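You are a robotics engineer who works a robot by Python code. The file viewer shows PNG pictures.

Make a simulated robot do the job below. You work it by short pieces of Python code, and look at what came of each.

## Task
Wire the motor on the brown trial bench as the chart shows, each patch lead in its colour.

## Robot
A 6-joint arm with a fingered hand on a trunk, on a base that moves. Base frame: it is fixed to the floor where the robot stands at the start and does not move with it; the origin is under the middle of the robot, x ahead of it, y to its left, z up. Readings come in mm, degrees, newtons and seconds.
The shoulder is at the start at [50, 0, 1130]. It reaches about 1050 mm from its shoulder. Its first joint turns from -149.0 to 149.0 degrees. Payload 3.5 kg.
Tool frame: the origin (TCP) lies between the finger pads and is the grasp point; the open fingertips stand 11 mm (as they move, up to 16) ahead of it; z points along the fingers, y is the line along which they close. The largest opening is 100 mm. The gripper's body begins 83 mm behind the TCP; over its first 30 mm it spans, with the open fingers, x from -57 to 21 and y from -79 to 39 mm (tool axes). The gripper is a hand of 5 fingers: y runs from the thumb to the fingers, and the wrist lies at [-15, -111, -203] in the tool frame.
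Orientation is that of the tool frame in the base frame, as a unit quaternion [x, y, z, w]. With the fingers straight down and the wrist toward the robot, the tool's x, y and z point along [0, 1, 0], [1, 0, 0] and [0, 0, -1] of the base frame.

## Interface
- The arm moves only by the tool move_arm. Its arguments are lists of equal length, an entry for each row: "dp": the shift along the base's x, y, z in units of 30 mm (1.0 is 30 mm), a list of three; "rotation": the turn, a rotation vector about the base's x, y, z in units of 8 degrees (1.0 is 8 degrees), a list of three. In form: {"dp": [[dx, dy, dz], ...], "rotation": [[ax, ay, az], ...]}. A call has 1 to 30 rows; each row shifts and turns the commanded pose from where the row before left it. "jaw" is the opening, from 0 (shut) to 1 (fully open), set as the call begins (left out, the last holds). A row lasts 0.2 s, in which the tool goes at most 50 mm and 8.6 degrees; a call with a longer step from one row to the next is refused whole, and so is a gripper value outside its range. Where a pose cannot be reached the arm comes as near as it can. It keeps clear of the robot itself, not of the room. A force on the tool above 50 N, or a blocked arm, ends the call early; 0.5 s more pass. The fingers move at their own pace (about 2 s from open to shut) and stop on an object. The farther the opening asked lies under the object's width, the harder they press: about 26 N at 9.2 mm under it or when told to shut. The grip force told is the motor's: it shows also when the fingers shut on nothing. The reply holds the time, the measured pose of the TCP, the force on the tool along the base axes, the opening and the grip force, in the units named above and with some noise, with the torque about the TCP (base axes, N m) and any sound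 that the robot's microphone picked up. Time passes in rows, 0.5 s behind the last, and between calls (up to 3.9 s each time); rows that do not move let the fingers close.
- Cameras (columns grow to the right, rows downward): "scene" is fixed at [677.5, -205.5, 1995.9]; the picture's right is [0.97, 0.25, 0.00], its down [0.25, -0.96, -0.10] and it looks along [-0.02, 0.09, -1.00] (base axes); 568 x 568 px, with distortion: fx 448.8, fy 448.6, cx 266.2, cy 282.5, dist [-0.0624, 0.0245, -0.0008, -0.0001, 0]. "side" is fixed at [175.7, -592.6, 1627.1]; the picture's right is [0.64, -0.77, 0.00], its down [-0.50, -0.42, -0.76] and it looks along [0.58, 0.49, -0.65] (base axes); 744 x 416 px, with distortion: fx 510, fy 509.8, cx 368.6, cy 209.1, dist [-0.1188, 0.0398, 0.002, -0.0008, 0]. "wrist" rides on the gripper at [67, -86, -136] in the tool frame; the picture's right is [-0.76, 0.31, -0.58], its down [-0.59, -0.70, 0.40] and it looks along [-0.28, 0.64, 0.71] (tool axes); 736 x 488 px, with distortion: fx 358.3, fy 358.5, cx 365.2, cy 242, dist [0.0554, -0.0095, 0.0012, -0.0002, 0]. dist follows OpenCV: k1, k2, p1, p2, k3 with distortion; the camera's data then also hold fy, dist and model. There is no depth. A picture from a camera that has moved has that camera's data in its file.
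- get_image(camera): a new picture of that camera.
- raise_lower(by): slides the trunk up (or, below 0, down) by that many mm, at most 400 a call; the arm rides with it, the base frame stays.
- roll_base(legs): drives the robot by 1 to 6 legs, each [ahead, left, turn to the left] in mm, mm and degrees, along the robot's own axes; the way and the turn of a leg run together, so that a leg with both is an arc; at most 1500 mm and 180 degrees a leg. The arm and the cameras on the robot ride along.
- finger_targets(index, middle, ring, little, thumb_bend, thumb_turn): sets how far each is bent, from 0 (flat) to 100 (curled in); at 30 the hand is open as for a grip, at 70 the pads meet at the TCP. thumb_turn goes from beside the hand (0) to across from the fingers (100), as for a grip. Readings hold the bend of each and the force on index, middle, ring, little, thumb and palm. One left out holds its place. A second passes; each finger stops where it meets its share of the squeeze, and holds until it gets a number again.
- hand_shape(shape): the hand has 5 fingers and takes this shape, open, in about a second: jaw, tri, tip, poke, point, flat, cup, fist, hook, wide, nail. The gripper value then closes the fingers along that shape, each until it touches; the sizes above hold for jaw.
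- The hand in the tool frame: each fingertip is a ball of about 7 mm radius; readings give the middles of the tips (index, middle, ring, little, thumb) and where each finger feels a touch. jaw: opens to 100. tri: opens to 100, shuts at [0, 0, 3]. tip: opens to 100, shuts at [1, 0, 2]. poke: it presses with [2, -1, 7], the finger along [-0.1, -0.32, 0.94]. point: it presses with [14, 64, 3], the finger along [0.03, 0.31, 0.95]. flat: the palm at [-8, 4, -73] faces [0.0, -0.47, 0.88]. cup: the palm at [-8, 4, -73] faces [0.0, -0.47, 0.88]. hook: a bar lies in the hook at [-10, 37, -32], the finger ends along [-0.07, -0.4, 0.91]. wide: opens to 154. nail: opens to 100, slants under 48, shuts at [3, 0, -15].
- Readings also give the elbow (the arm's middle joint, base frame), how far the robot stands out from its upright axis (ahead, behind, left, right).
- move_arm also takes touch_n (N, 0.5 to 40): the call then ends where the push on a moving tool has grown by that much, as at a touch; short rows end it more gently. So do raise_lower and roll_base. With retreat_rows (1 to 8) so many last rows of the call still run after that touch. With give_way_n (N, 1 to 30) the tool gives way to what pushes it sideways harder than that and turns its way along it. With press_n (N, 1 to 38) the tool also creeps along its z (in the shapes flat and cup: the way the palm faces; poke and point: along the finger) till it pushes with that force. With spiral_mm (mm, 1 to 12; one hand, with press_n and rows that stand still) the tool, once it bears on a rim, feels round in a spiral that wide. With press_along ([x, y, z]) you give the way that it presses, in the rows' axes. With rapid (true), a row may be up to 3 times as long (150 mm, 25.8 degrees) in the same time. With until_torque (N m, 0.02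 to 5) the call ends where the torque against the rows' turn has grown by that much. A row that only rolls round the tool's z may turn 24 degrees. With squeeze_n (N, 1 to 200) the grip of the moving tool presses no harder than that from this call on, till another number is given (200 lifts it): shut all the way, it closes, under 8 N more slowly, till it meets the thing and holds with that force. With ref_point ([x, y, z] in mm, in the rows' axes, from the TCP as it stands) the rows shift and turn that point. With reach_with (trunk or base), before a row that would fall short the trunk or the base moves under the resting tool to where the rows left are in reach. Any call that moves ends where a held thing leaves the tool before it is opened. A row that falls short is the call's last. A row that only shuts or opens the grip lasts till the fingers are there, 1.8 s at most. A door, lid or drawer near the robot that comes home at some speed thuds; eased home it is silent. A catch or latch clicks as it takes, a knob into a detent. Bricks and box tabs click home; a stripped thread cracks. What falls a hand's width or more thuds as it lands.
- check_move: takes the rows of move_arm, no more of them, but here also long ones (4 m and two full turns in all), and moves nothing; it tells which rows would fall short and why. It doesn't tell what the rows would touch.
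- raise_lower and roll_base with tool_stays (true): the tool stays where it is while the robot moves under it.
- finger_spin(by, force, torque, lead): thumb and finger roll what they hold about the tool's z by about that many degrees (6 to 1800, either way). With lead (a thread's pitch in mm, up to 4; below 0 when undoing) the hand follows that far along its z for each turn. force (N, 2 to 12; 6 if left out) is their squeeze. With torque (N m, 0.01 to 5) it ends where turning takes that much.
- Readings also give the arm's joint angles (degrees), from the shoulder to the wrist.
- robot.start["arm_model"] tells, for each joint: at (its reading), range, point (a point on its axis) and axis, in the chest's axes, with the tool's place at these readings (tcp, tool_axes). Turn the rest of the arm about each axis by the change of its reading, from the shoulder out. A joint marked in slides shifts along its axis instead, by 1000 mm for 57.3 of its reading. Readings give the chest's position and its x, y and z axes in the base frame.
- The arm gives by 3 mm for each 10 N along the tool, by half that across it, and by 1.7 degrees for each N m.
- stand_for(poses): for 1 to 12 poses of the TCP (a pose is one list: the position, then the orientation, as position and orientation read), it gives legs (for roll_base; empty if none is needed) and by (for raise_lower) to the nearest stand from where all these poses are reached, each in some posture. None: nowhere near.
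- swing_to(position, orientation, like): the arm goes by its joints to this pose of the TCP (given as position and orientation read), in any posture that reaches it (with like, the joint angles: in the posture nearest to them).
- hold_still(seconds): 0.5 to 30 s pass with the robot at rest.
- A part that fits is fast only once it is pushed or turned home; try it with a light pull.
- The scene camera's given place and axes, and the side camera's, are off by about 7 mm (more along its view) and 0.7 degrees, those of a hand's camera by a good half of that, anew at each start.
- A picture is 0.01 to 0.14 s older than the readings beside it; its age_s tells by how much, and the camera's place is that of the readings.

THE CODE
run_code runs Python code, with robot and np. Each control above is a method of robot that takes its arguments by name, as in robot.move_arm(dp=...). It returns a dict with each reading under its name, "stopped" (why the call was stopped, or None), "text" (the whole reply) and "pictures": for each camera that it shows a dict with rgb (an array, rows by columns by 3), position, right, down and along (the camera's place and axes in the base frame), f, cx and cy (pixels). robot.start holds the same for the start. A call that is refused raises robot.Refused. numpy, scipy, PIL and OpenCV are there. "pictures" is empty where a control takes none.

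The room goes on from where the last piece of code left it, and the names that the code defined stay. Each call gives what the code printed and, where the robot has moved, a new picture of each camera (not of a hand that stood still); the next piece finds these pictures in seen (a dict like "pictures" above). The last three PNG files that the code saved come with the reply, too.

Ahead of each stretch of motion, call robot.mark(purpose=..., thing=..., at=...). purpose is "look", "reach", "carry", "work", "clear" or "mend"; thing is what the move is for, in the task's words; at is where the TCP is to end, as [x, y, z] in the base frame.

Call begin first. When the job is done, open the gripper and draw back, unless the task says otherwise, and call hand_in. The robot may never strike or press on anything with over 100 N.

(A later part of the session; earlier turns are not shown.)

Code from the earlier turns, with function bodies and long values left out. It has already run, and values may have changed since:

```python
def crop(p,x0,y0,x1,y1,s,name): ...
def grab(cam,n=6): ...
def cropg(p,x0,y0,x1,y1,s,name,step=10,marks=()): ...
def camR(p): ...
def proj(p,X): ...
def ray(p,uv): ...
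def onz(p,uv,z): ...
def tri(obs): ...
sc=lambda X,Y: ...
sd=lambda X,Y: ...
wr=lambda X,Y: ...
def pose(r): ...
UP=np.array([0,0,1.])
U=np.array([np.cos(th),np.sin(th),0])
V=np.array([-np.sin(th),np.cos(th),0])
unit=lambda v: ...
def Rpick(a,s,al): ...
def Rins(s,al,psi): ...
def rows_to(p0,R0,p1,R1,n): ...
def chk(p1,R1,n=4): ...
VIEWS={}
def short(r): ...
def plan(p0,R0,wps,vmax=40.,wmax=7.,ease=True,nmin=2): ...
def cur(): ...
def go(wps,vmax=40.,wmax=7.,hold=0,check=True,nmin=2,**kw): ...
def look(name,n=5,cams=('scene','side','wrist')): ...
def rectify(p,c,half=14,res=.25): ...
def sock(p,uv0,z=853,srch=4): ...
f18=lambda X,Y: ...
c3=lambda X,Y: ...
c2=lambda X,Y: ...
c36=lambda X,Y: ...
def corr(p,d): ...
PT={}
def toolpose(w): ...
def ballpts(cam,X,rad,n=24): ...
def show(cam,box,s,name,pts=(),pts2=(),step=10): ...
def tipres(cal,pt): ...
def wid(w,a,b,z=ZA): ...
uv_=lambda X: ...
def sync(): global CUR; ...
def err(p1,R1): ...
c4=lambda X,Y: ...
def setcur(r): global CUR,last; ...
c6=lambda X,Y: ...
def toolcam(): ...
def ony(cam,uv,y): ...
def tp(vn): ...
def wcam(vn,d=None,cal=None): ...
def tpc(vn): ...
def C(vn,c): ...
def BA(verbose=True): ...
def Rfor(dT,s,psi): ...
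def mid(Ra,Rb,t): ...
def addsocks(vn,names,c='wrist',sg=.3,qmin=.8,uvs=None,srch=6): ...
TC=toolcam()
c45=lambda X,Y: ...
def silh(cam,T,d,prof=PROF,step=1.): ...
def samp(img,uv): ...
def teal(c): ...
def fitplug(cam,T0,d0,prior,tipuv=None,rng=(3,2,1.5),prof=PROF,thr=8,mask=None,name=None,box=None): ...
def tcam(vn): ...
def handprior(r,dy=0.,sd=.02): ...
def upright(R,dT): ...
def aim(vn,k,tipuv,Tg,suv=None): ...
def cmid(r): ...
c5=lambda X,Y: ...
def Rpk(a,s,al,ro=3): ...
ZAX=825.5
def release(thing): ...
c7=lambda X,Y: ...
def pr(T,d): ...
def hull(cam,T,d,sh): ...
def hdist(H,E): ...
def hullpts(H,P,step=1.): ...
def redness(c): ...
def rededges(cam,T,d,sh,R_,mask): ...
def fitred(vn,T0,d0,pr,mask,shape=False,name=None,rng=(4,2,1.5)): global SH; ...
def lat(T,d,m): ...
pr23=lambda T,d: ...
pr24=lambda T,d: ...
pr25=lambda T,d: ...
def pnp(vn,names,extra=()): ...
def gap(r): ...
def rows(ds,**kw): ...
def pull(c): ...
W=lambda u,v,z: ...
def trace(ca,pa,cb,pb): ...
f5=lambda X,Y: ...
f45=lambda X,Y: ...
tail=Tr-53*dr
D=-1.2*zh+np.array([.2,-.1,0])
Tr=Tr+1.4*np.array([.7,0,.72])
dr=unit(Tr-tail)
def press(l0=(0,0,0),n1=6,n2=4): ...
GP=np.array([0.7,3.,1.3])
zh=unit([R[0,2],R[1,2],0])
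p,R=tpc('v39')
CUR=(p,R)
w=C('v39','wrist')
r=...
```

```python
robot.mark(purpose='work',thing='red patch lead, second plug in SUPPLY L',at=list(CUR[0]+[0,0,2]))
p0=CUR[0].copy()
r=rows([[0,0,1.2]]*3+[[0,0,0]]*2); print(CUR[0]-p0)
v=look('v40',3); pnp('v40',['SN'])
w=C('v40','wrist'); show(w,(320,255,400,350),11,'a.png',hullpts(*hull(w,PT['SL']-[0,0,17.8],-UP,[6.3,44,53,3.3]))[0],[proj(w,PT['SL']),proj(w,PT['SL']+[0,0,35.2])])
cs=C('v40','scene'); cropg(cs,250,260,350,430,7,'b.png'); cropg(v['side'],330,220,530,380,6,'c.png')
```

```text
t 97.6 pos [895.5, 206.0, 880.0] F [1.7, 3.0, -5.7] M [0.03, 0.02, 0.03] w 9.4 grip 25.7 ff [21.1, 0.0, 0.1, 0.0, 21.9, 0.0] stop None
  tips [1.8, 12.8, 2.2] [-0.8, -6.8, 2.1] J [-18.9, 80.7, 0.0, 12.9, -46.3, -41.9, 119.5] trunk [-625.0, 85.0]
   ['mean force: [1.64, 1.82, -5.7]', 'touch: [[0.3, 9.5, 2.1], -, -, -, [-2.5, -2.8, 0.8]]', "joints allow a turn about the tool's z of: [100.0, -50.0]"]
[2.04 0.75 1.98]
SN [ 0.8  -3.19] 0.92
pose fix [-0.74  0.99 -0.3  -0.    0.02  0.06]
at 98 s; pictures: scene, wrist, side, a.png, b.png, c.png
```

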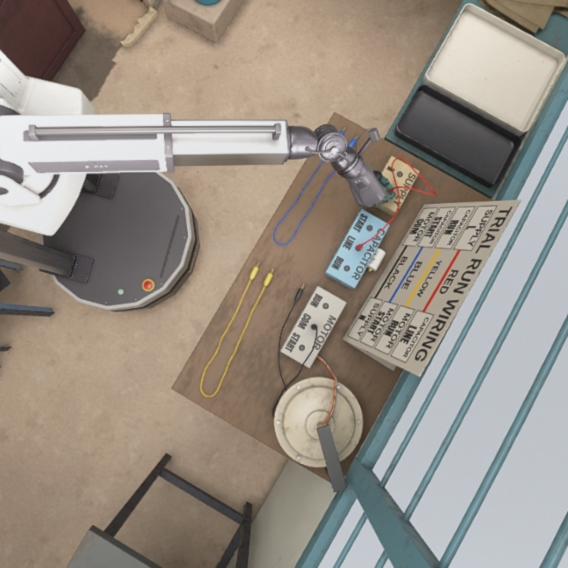

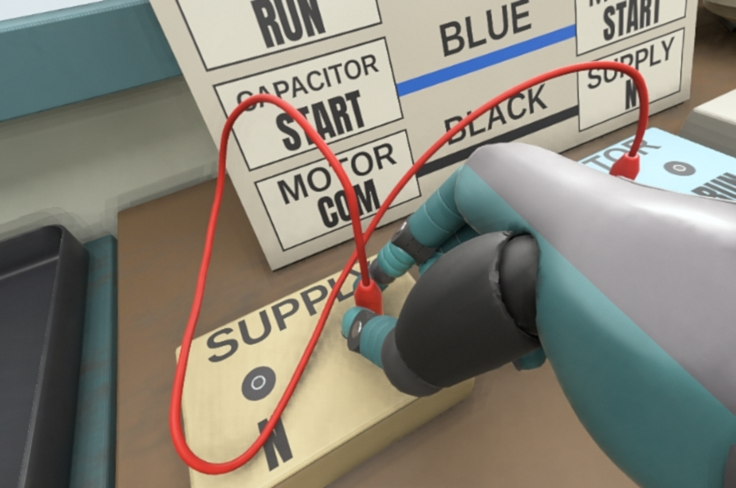

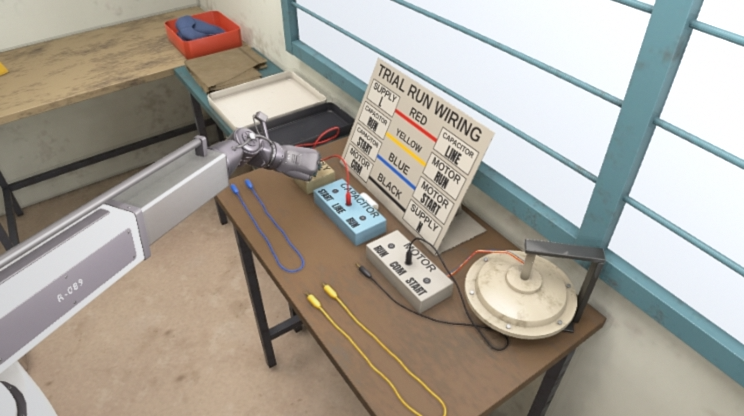

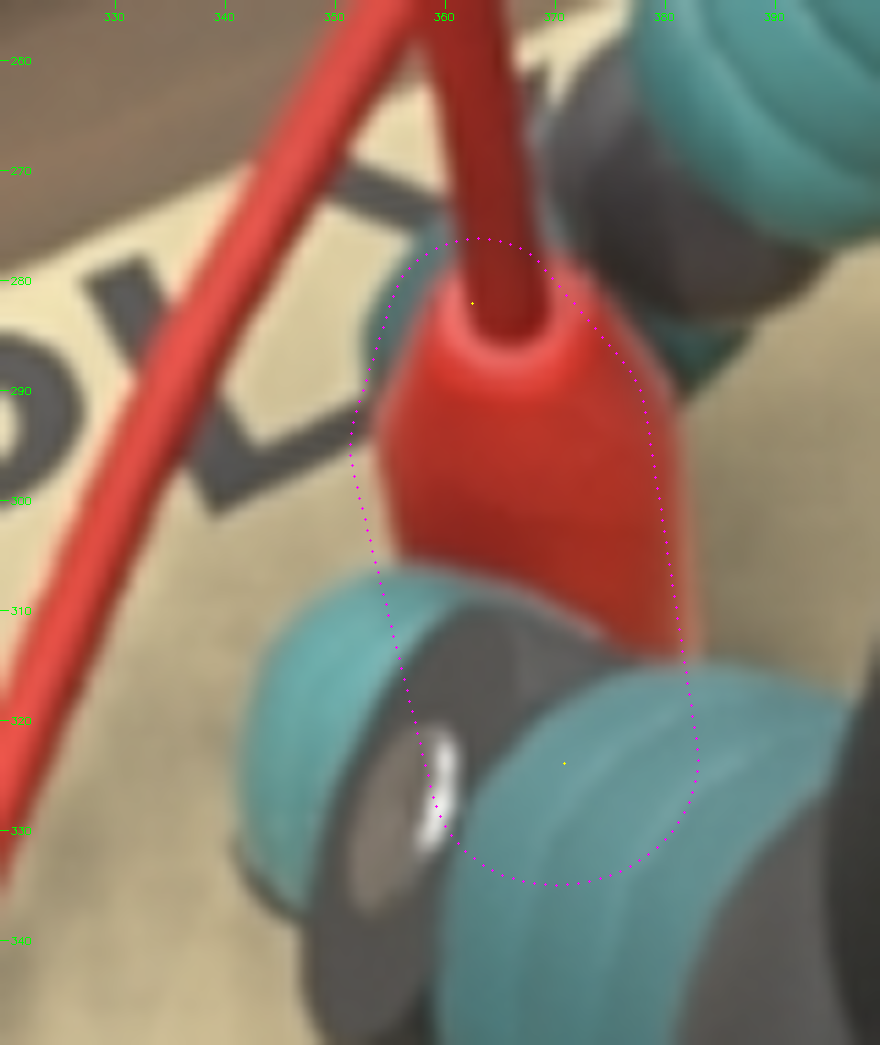

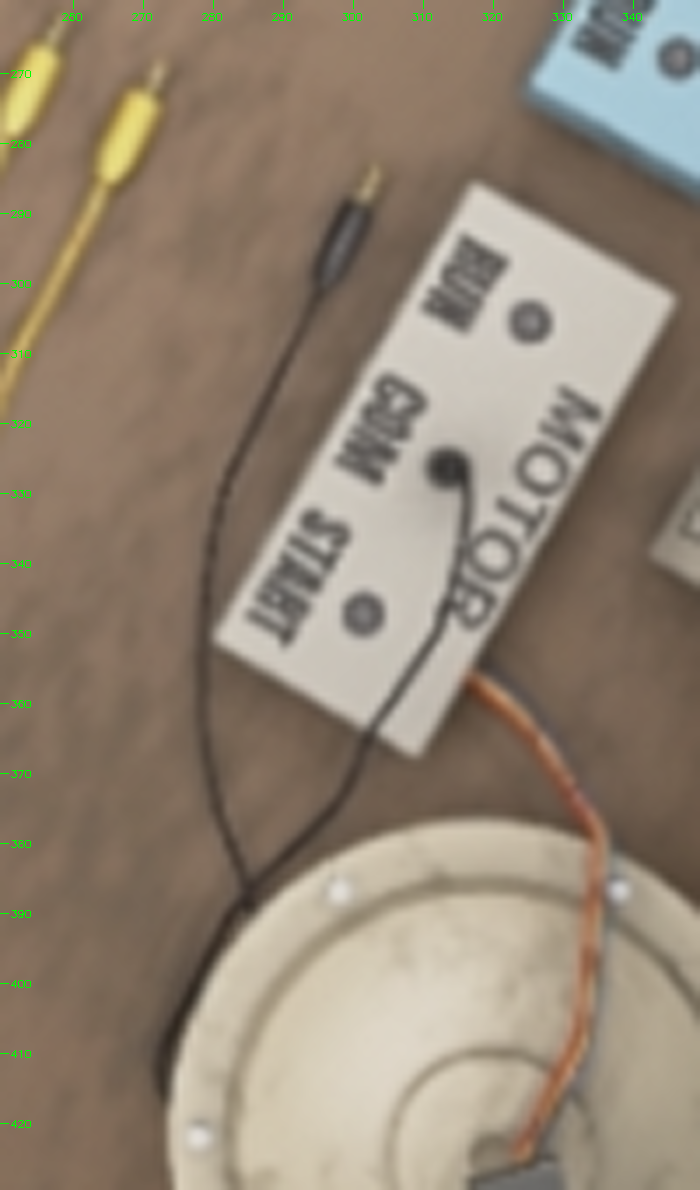

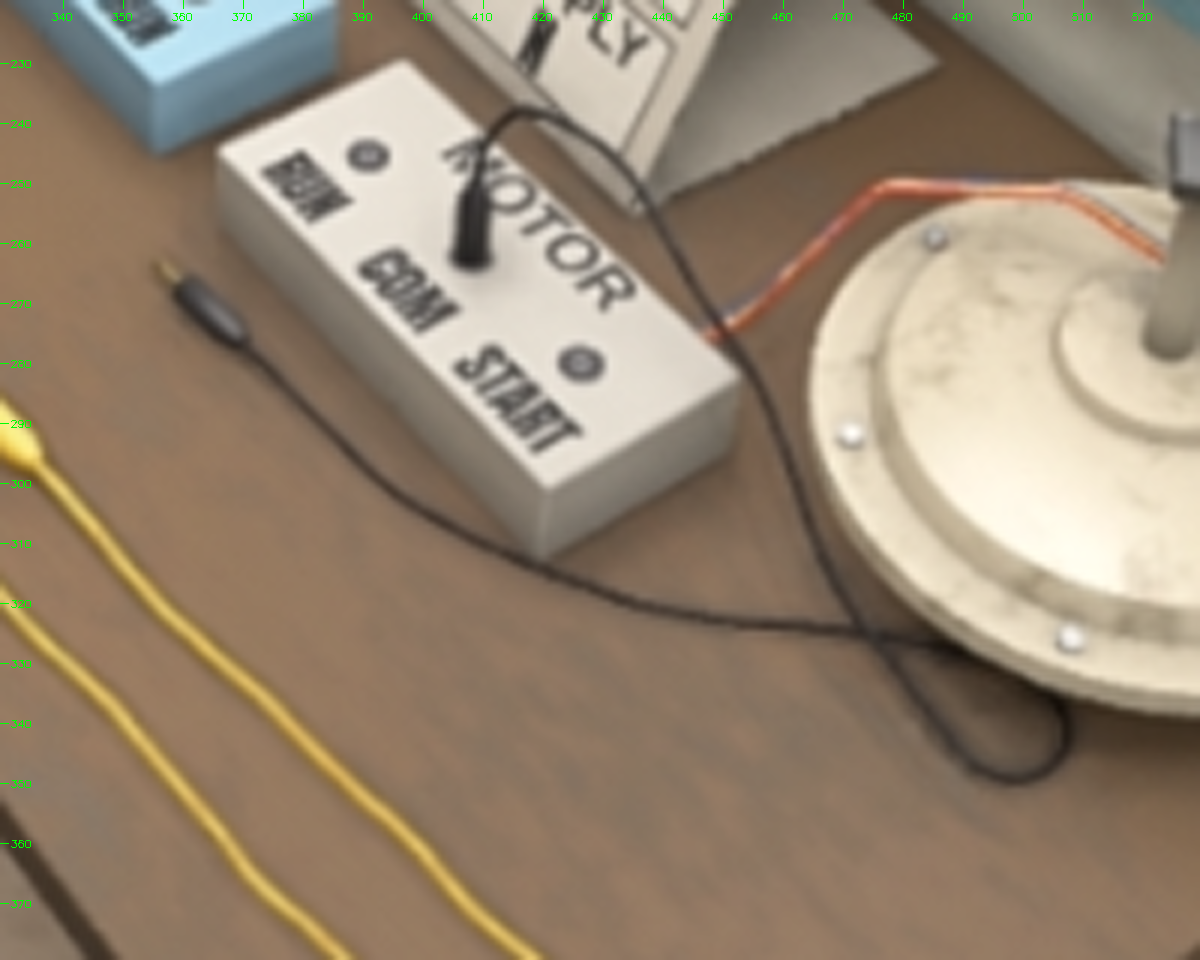

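```python
p,R=tpc('v24')
for nm,a_,b_ in(('little',(314.3,253.6),(331.8,224)),('ring',(318,255.2),(335,227)),('middle',(322.2,254.6),(337.2,229.8))):
    X,e=tri([(C('v24','scene'),np.array(a_)),(C('v24','side'),np.array(b_))]); print(nm,R.T@(X-p),e)
p,R=tpc('v26'); cropg(VIEWS['v26']['wrist'],370,190,450,270,10,'a.png')
X,e=tri([(C('v26','scene'),np.array([360.4,252.8])),(C('v26','wrist'),np.array([401,224.]))]); print('index disk',R.T@(X-p),e)
p,R=tpc('v31')
for nm,a_,b_ in(('little',(300.3,247.8),(318.3,225)),('ring',(304.3,249.3),(321.6,227.9))):
    X,e=tri([(C('v31','scene'),np.array(a_)),(C('v31','side'),np.array(b_))]); print(nm,R.T@(X-p),e)
cs=C('v40','scene'); cropg(cs,285,275,325,310,24,'b.png',5)
cropg(VIEWS['v31']['scene'],285,225,325,262,24,'c.png',5)
```

```text
little [-50.23   6.66 -44.76] [array([0., 0.]), array([-0., -0.])]
ring [-36.68  18.41 -34.9 ] [array([-0., -0.]), array([ 0.1, -0. ])]
middle [-16.67  31.48 -26.71] [array([0.1, 0.3]), array([-0.4, -0. ])]
index disk [ 14.19  20.96 -36.58] [array([ 0.3, -0.2]), array([1.7, 0.5])]
little [-51.04  10.8  -44.06] [array([-0. , -0.1]), array([ 0.1, -0. ])]
ring [-37.13  22.33 -35.13] [array([-0.1, -0.1]), array([ 0.1, -0. ])]
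at 98 s; pictures: a.png, b.png, c.png
```

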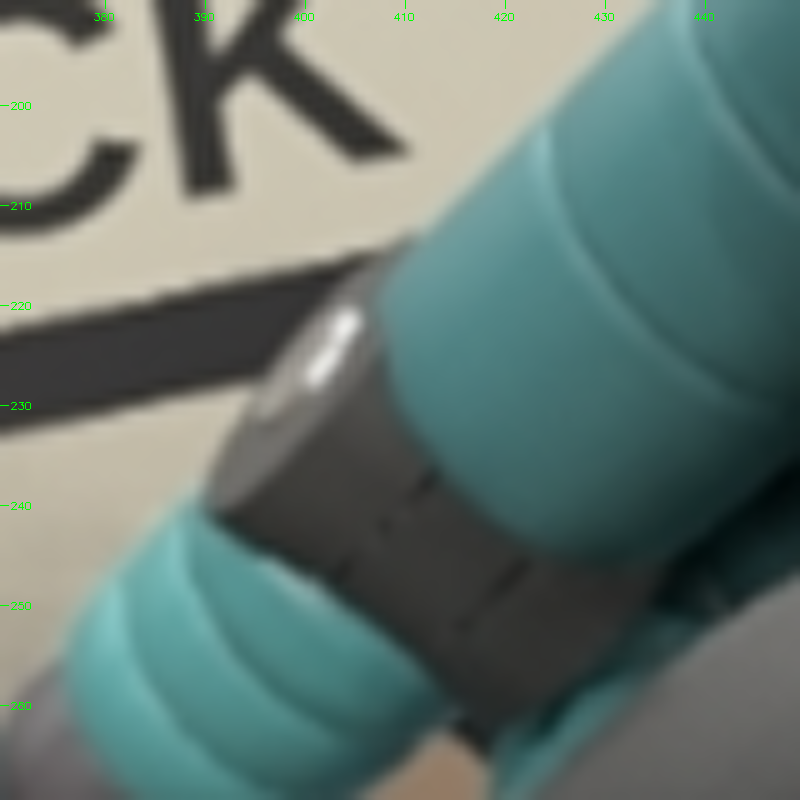

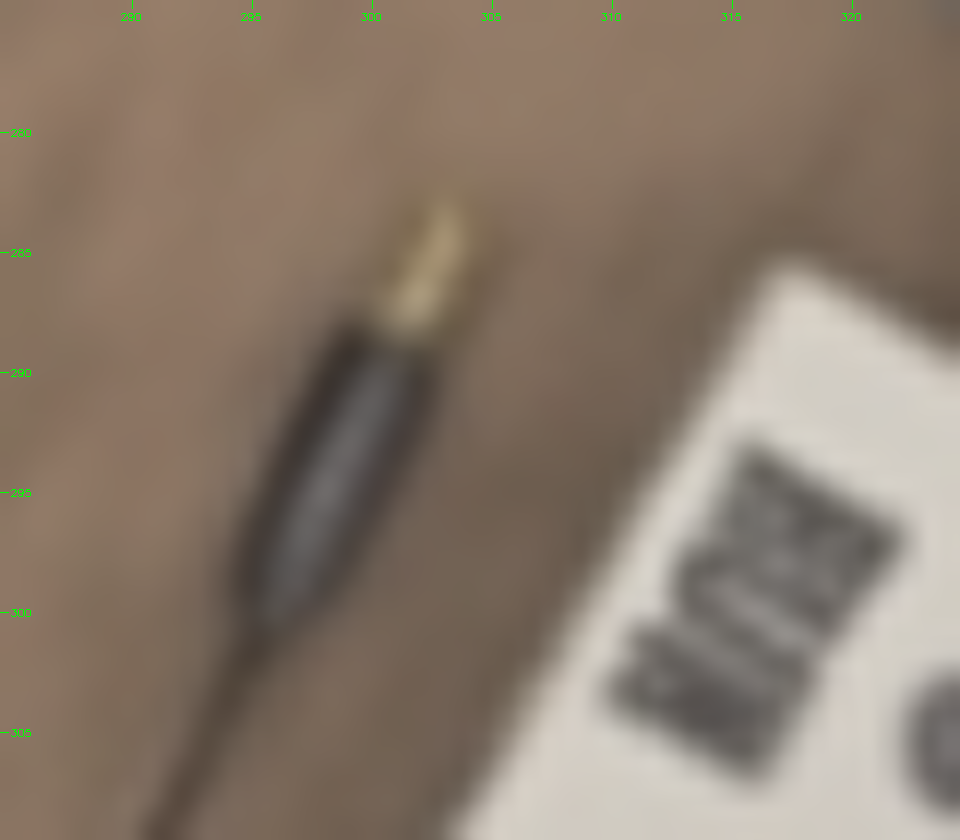

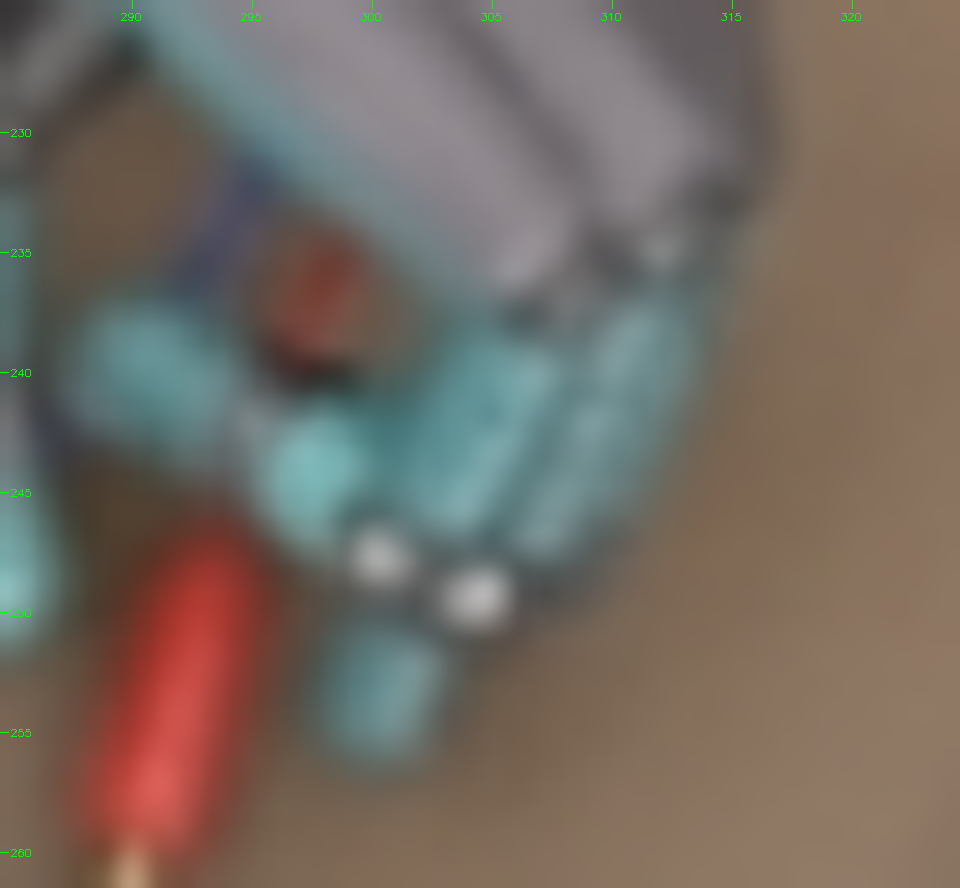

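```python
release('red patch lead, second plug')
cs=C('v40','scene'); t=onz(cs,(303.7,282.2),ZAX); b=onz(cs,(295.6,301),ZAX); print(t,b,uv_(t),uv_(b))
k2t=np.array([743.2,-72.8,ZAX]); ak=unit([.178,.984,0])
g=np.radians(28); ah=V*np.cos(g)+U*np.sin(g)
Rg=Rpk(ah,1,35,4); G=k2t-32*ak+[0,0,3]; Tg=G-Rg@np.array([1,2.,3]); print(uv_(Tg),Tg)
KN=np.array([[-43,9,-44],[-29,20,-35],[-9,33,-27],[6,25,-36.5],[0,20.5,4]])
print([(round((Tg+Rg@k)@U+8.5,1),round((Tg+Rg@k)[2]-8.5,1)) for k in KN])
robot.mark(purpose='reach',thing='black patch lead, second plug',at=list(Tg))
p,R=CUR
r=go([(W(748,365,900),mid(R,Rg,.3)),(W(730,170,895),mid(R,Rg,.9)),(Tg+[0,0,40],Rg),(Tg+[0,0,22],Rg)],vmax=36,wmax=7.); print(CUR[0]-Tg)
v=look('v41',4); pnp('v41',['MR','CR'])
w=C('v41','wrist'); show(w,(250,180,480,400),5,'a.png',np.r_[hullpts(*hull(w,k2t,ak,[6.4,44,53,3.3]))[0],[proj(w,k2t)]])
cropg(v['scene'],270,270,335,335,14,'b.png',5); cropg(v['side'],260,90,390,230,7,'c.png')
```

```text
t 99.9 pos [873.3, 193.9, 885.8] F [0.1, 0.8, 0.2] M [0.0, 0.01, -0.02] w 31.5 grip 0.0 ff [0.0, 0.0, 0.0, 0.1, 0.1, 0.0] stop None
  tips [-0.1, 21.0, 4.0] [0.3, -22.2, 2.0] J [-18.6, 80.8, 0.0, 11.5, -46.2, -41.7, 119.0] trunk [-625.0, 85.0]
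   ["joints allow a turn about the tool's z of: [100.0, -50.0]"]
[741.73 -72.05 825.5 ] [ 733.4  -124.77  825.5 ] [734.23 127.5 ] [740.2   74.47]
[735.88  93.94] [ 734.4  -104.85  830.52]
[(np.float64(724.6), np.float64(832.7)), (np.float64(742.2), np.float64(832.6)), (np.float64(763.8), np.float64(836.6)), (np.float64(760.9), np.float64(853.5)), (np.float64(763.3), np.float64(817.3))]
t 102.8 pos [734.4, -104.9, 853.1] F [0.4, -0.7, 0.2] M [0.01, -0.01, -0.03] w 31.5 grip 0.0 ff [0.0, 0.0, 0.0, 0.2, 0.1, 0.0] stop None
  tips [-0.1, 21.0, 4.0] [0.3, -22.2, 2.0] J [14.0, 78.2, 0.0, 4.1, 13.3, -33.3, 34.8] trunk [-625.0, 85.0]
   ["joints allow a turn about the tool's z of: [150.0, -190.0]"]
[ 0.29 -0.67 23.18]
MR [-0.3  -1.13] 0.95
CR [-0.71 -1.44] 0.94
pose fix [-0.42 -0.03 -0.44 -0.05  0.06  0.02]
at 103 s; pictures: scene, wrist, side, a.png, b.png, c.png
```

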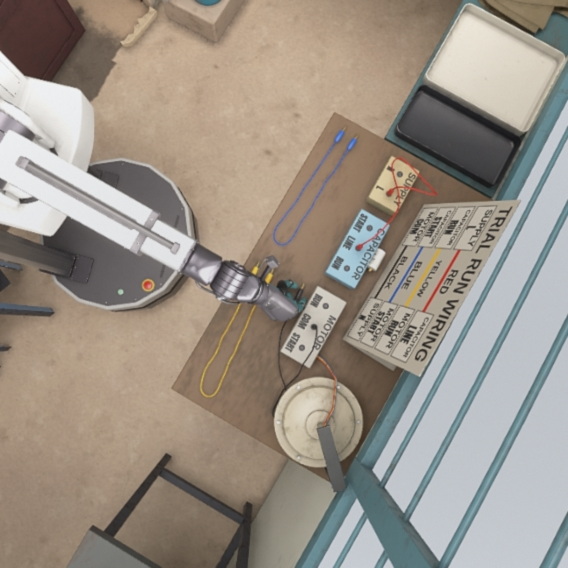

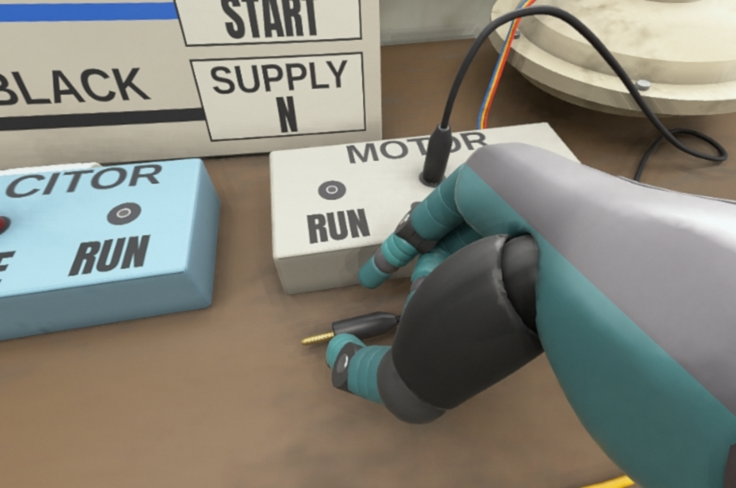

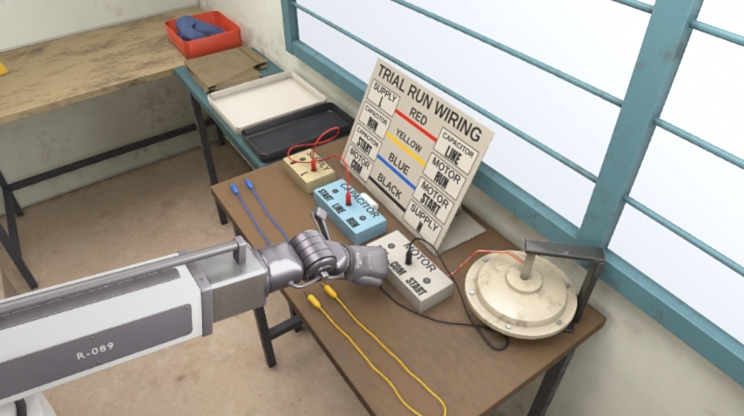

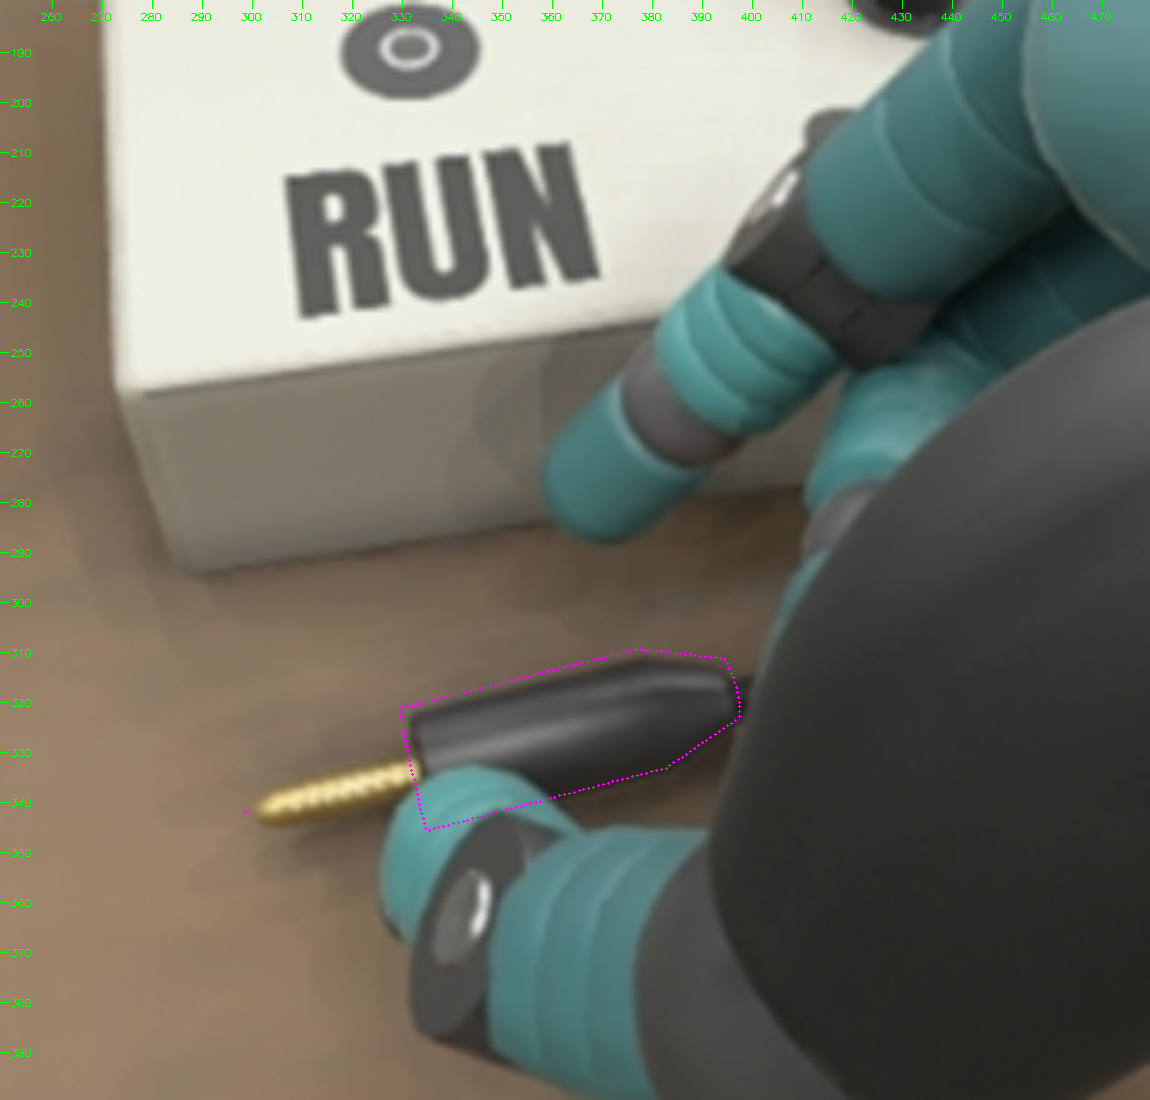

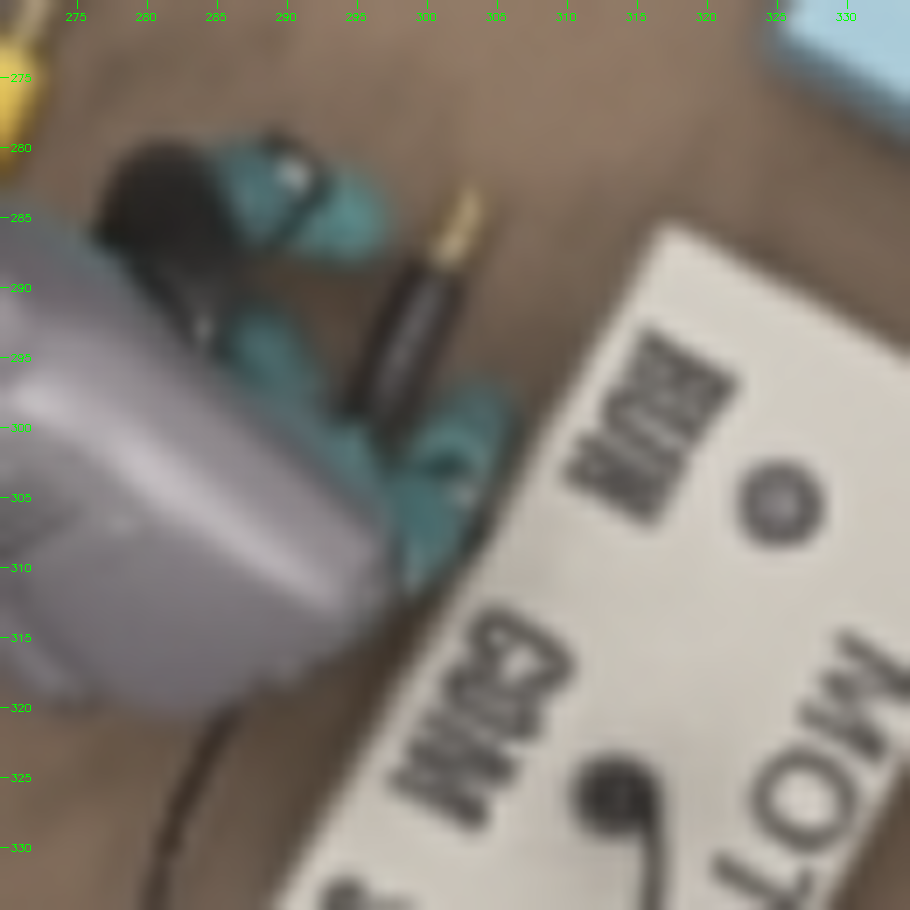

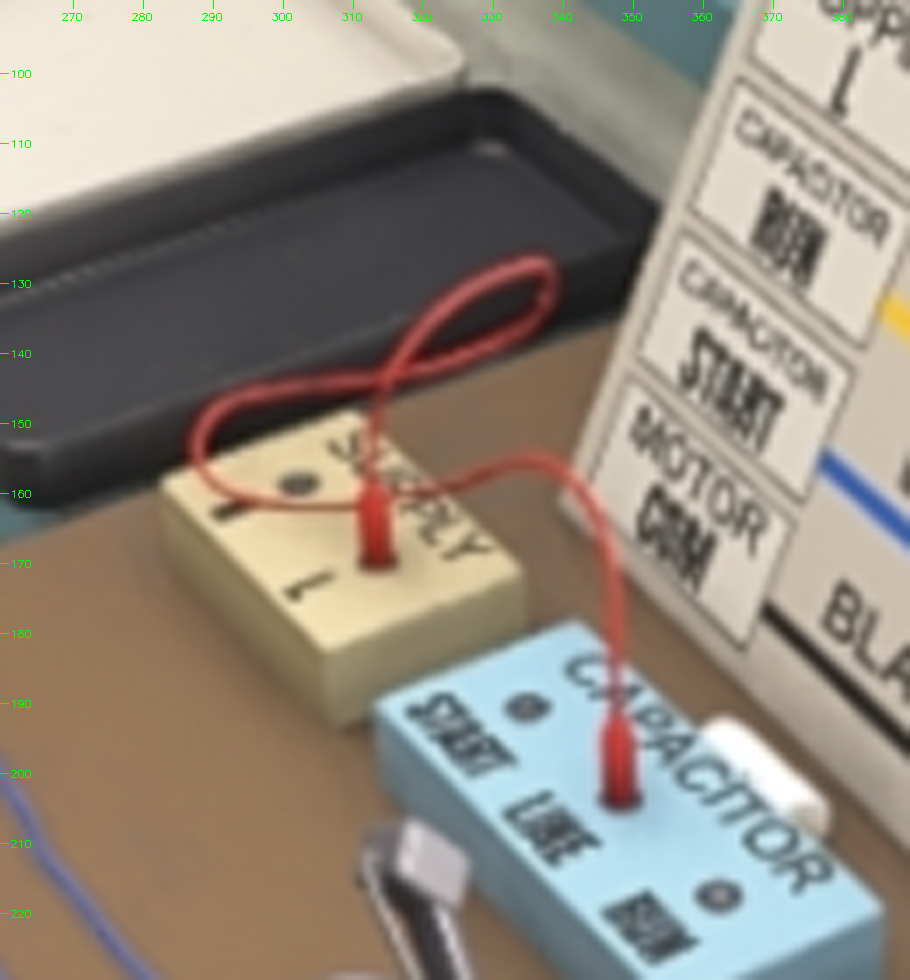

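```python
r=go([(np.r_[Tg[:2],834.3],Rg)],vmax=4.5,touch_n=3.)
if not r['stopped']:
    Rg2=Rpk(ak,1,35,4); T2=np.r_[(Tg-U*26)[:2],834.3]
    robot.mark(purpose='work',thing='black patch lead, second plug: draw it clear of the motor box',at=list(T2))
    r=go([(np.r_[(Tg-U*6)[:2],834.3],mid(Rg,Rg2,.1)),(T2,Rg2)],vmax=5,wmax=5.5,touch_n=6.)
v=look('v42',4); pnp('v42',['MR','CR'])
w=C('v42','wrist'); show(w,(260,230,440,400),6,'a.png')
cropg(v['scene'],265,265,330,330,14,'b.png',5)
```

```text
t 104.3 pos [733.6, -103.3, 833.1] F [0.3, 0.4, -0.1] M [-0.02, -0.02, -0.05] w 31.5 grip 0.0 ff [0.0, 0.0, 0.0, 0.0, 0.0, 0.0] stop None
  tips [-0.1, 21.0, 4.0] [0.3, -22.2, 2.0] J [13.8, 76.3, 0.0, 4.3, 13.6, -31.4, 33.9] trunk [-625.0, 85.0]
   ["joints allow a turn about the tool's z of: [150.0, -10.0]"]
t 106.4 pos [710.3, -97.8, 834.8] F [1.0, 0.2, -0.2] M [-0.04, -0.01, -0.02] w 31.5 grip 0.1 ff [0.1, 0.1, 0.1, 0.0, 0.0, 0.0] stop None
  tips [-0.1, 21.0, 4.0] [0.3, -22.2, 2.0] J [20.9, 77.3, 0.0, 6.4, 43.7, -52.9, -17.2] trunk [-625.0, 85.0]
   ["joints allow a turn about the tool's z of: [140.0, -120.0]"]
MR [ 0.55 -1.16] 0.94
CR [ 0.31 -1.28] 0.95
pose fix [-0.38  0.14 -0.43 -0.03  0.07  0.03]
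at 106 s; pictures: scene, wrist, side, a.png, b.png
```

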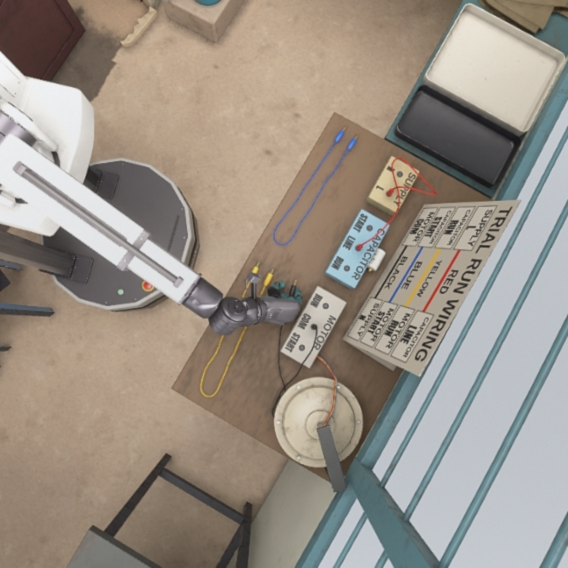

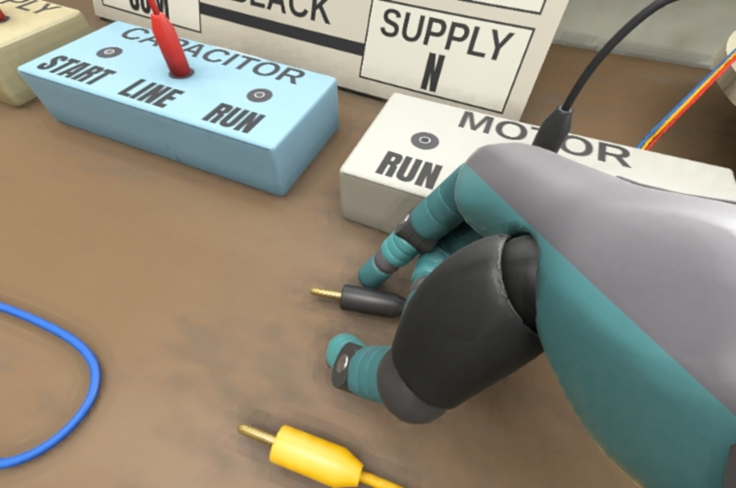

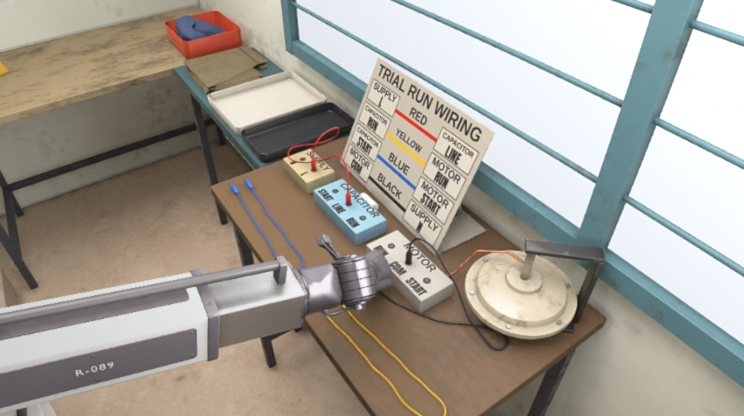

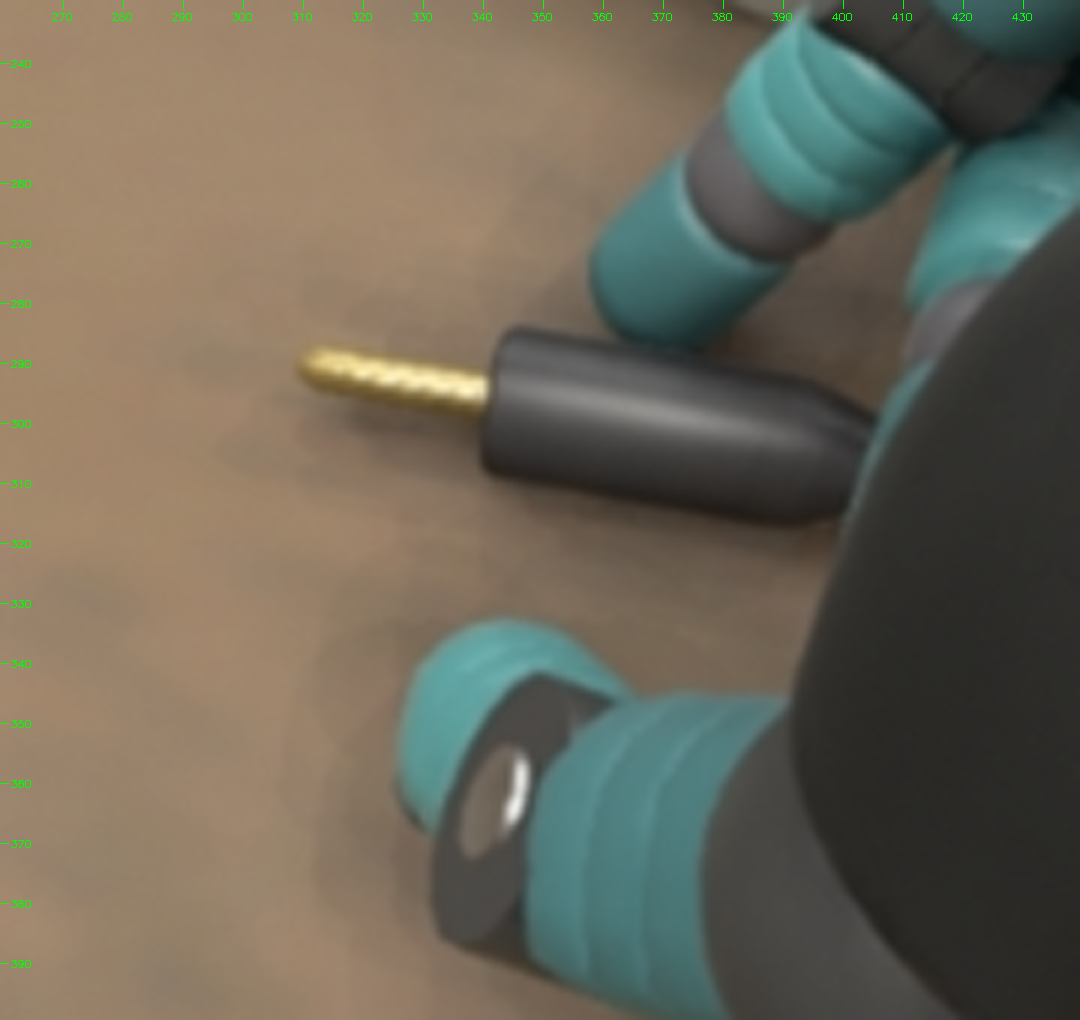

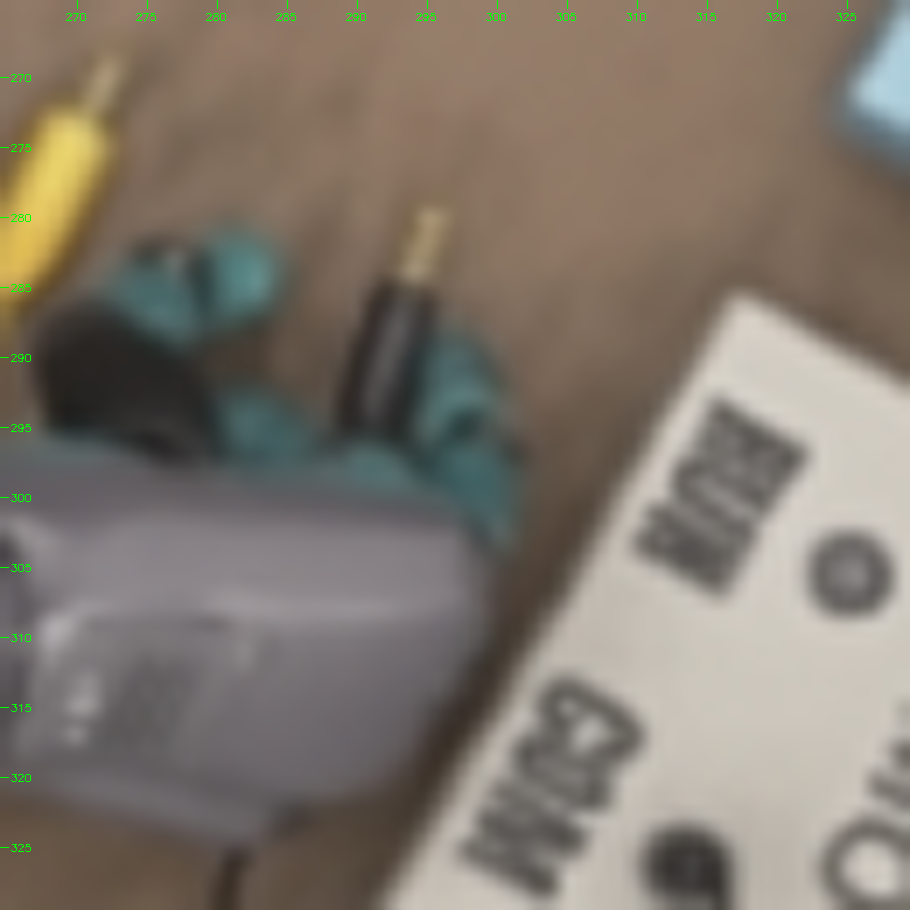

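```python
w=C('v42','wrist')
t=onz(w,c6(296,366),ZAX); b=onz(w,c6(790,452),ZAX); ak=unit(t-b); print(t,ak,np.linalg.norm(t-b),np.degrees(np.arctan2(-ak@U,ak@V)))
Rg=Rpk(ak,1,37,3); G=t-33.5*ak+[0,0,3]; Tg=G-Rg@np.array([1,3.,3]); print(uv_(Tg),Tg,Tg-CUR[0])
print([(round((Tg+Rg@k)@U+8.5,1),round((Tg+Rg@k)[2]-8.5,1)) for k in KN])
```

```text
[719.24 -68.62 825.5 ] [0.05 1.   0.  ] 42.55913615272479 12.498837952336592
[716.62  88.97] [ 714.52 -104.53  830.45] [ 4.4  -6.47 -4.5 ]
[(np.float64(747.5), np.float64(830.7)), (np.float64(754.7), np.float64(831.4)), (np.float64(763.2), np.float64(836.3)), (np.float64(754.9), np.float64(853.4)), (np.float64(744.4), np.float64(817.7))]
at 106 s; pictures: none, as the robot has not moved
```

```python
robot.mark(purpose='reach',thing='black patch lead, second plug',at=list(Tg))
r=go([(np.r_[Tg[:2],834.5],Rg),(Tg+[0,0,-4],Rg)],vmax=2.5,wmax=3,touch_n=4.); print(CUR[0]-Tg)
v=look('v43',3)
show(tcam('v43'),(260,230,440,400),6,'a.png')
```

```text
t 108.5 pos [715.6, -105.0, 833.0] F [-0.3, -0.2, 1.8] M [0.01, -0.02, 0.03] w 30.1 grip 0.1 ff [1.6, 0.0, 0.0, 0.0, 0.0, 0.0] stop stopped in row 8: the force on the tool changed by as much as was asked; the commanded pose now lies on the row's line, as far along as the tool got
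  tips [-0.1, 21.0, 4.0] [0.3, -22.2, 2.0] J [22.8, 77.0, 0.0, 8.0, 48.7, -59.6, -25.9] trunk [-625.0, 85.0]
   ['touch: [[-4.4, 25.4, 9.1], -, -, -, -]', "joints allow a turn about the tool's z of: [140.0, -50.0]", "stopped in row 8: the force on the tool changed by as much as was asked; the commanded pose now lies on the row's line, as far along as the tool got"]
[ 0.22 -0.05  2.78]
at 109 s; pictures: scene, wrist, side, a.png
```

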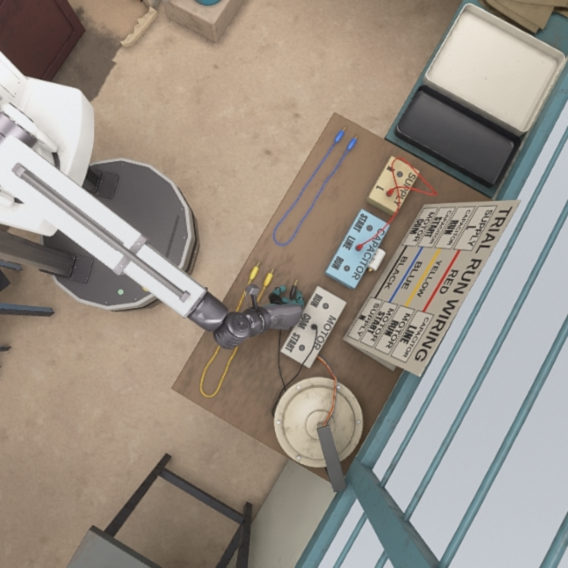

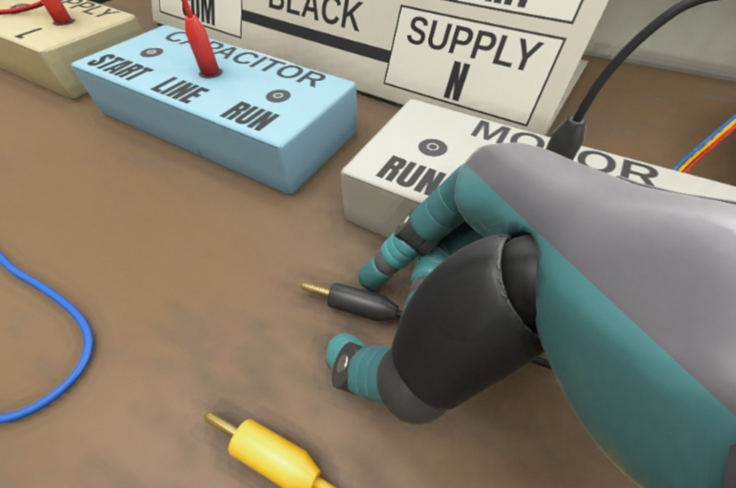

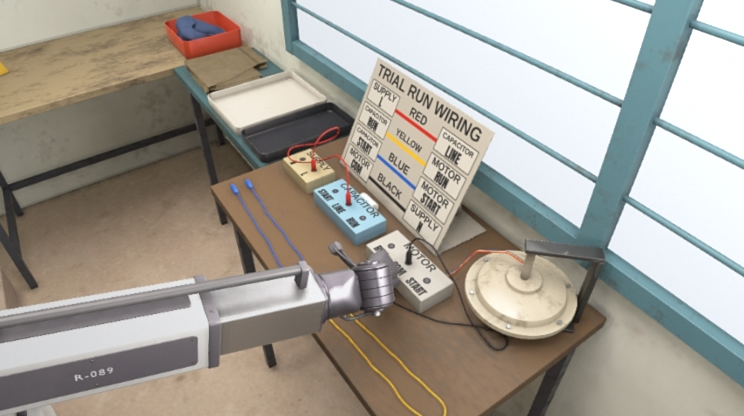

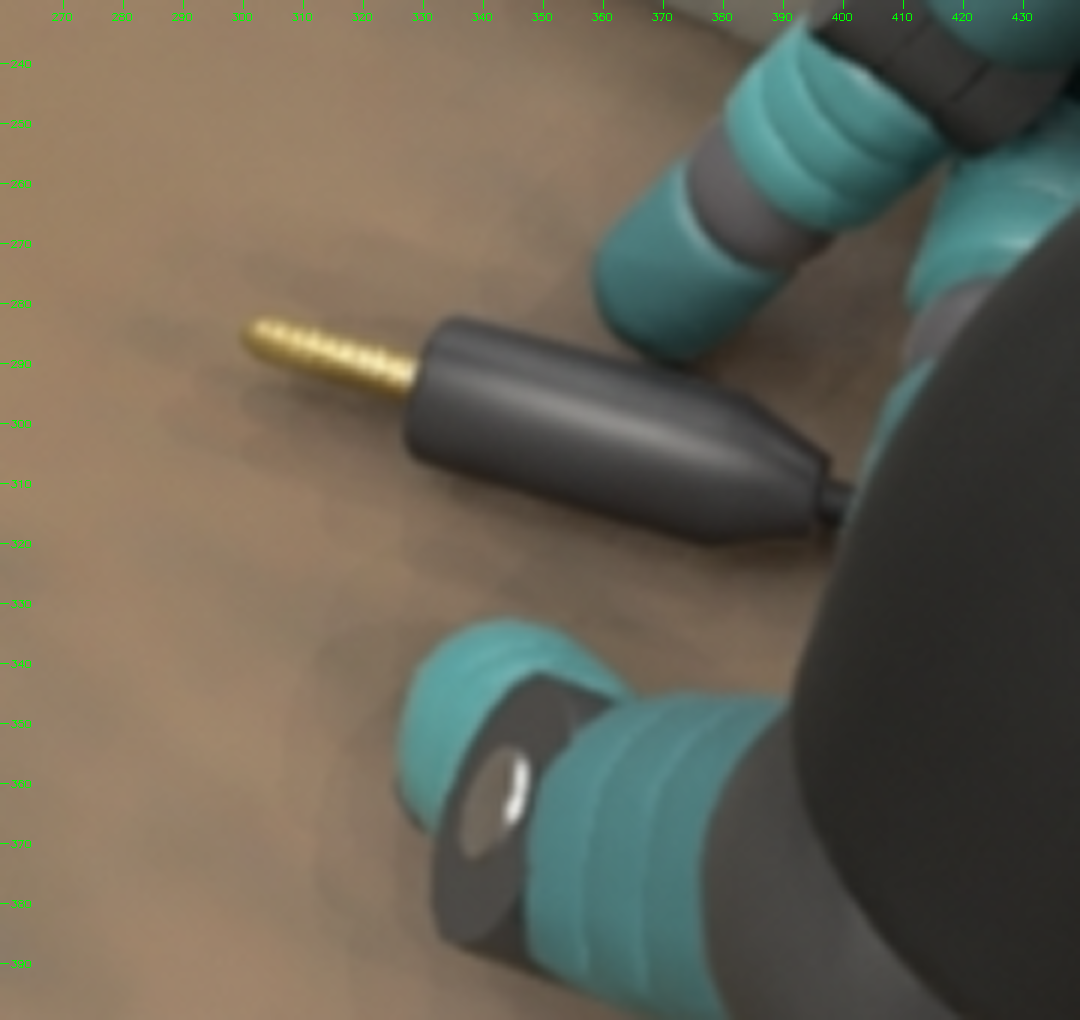

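```python
pnp('v43',['MR','CR','CS']); p,R=tpc('v43'); w=C('v43','wrist')
t=onz(w,c6(238,333),ZAX); b=onz(w,c6(822,497),ZAX); print(p,R.T@(t-p),R.T@(b-p),np.linalg.norm(t-b))
r=rows([[0,0,-.7]]*2+[[0,0,0]]*6,jaw=0.,squeeze_n=11); print(gap(r))
v=look('v44',3)
show(tcam('v44'),(260,230,440,400),6,'a.png')
```

```text
MR [ 0.06 -2.01] 0.94
CR [-0.5  -1.94] 0.95
CS [-1.05 -1.88] 0.94
pose fix [-0.45 -0.11 -0.78 -0.04  0.12 -0.07]
[ 714.29 -104.69  832.45] [25.24  5.78 27.32] [-16.08   5.62  -3.77] 51.71249389868993
t 111.4 pos [714.8, -104.4, 830.3] F [-0.8, -0.4, 3.6] M [0.0, 0.03, 0.01] w 8.0 grip 10.8 ff [9.7, 0.0, 0.0, 0.0, 9.8, 0.0] stop None
  tips [1.0, 13.6, 3.3] [1.0, -7.7, 1.3] J [22.8, 76.9, 0.0, 8.0, 48.7, -59.5, -25.8] trunk [-625.0, 85.0]
   ['mean force: [-0.35, -0.31, 3.21]', 'touch: [[-0.9, 10.4, 3.6], -, -, -, [0.9, -3.0, 4.1]]', "joints allow a turn about the tool's z of: [140.0, -50.0]"]
21.3
at 111 s; pictures: scene, wrist, side, a.png
```

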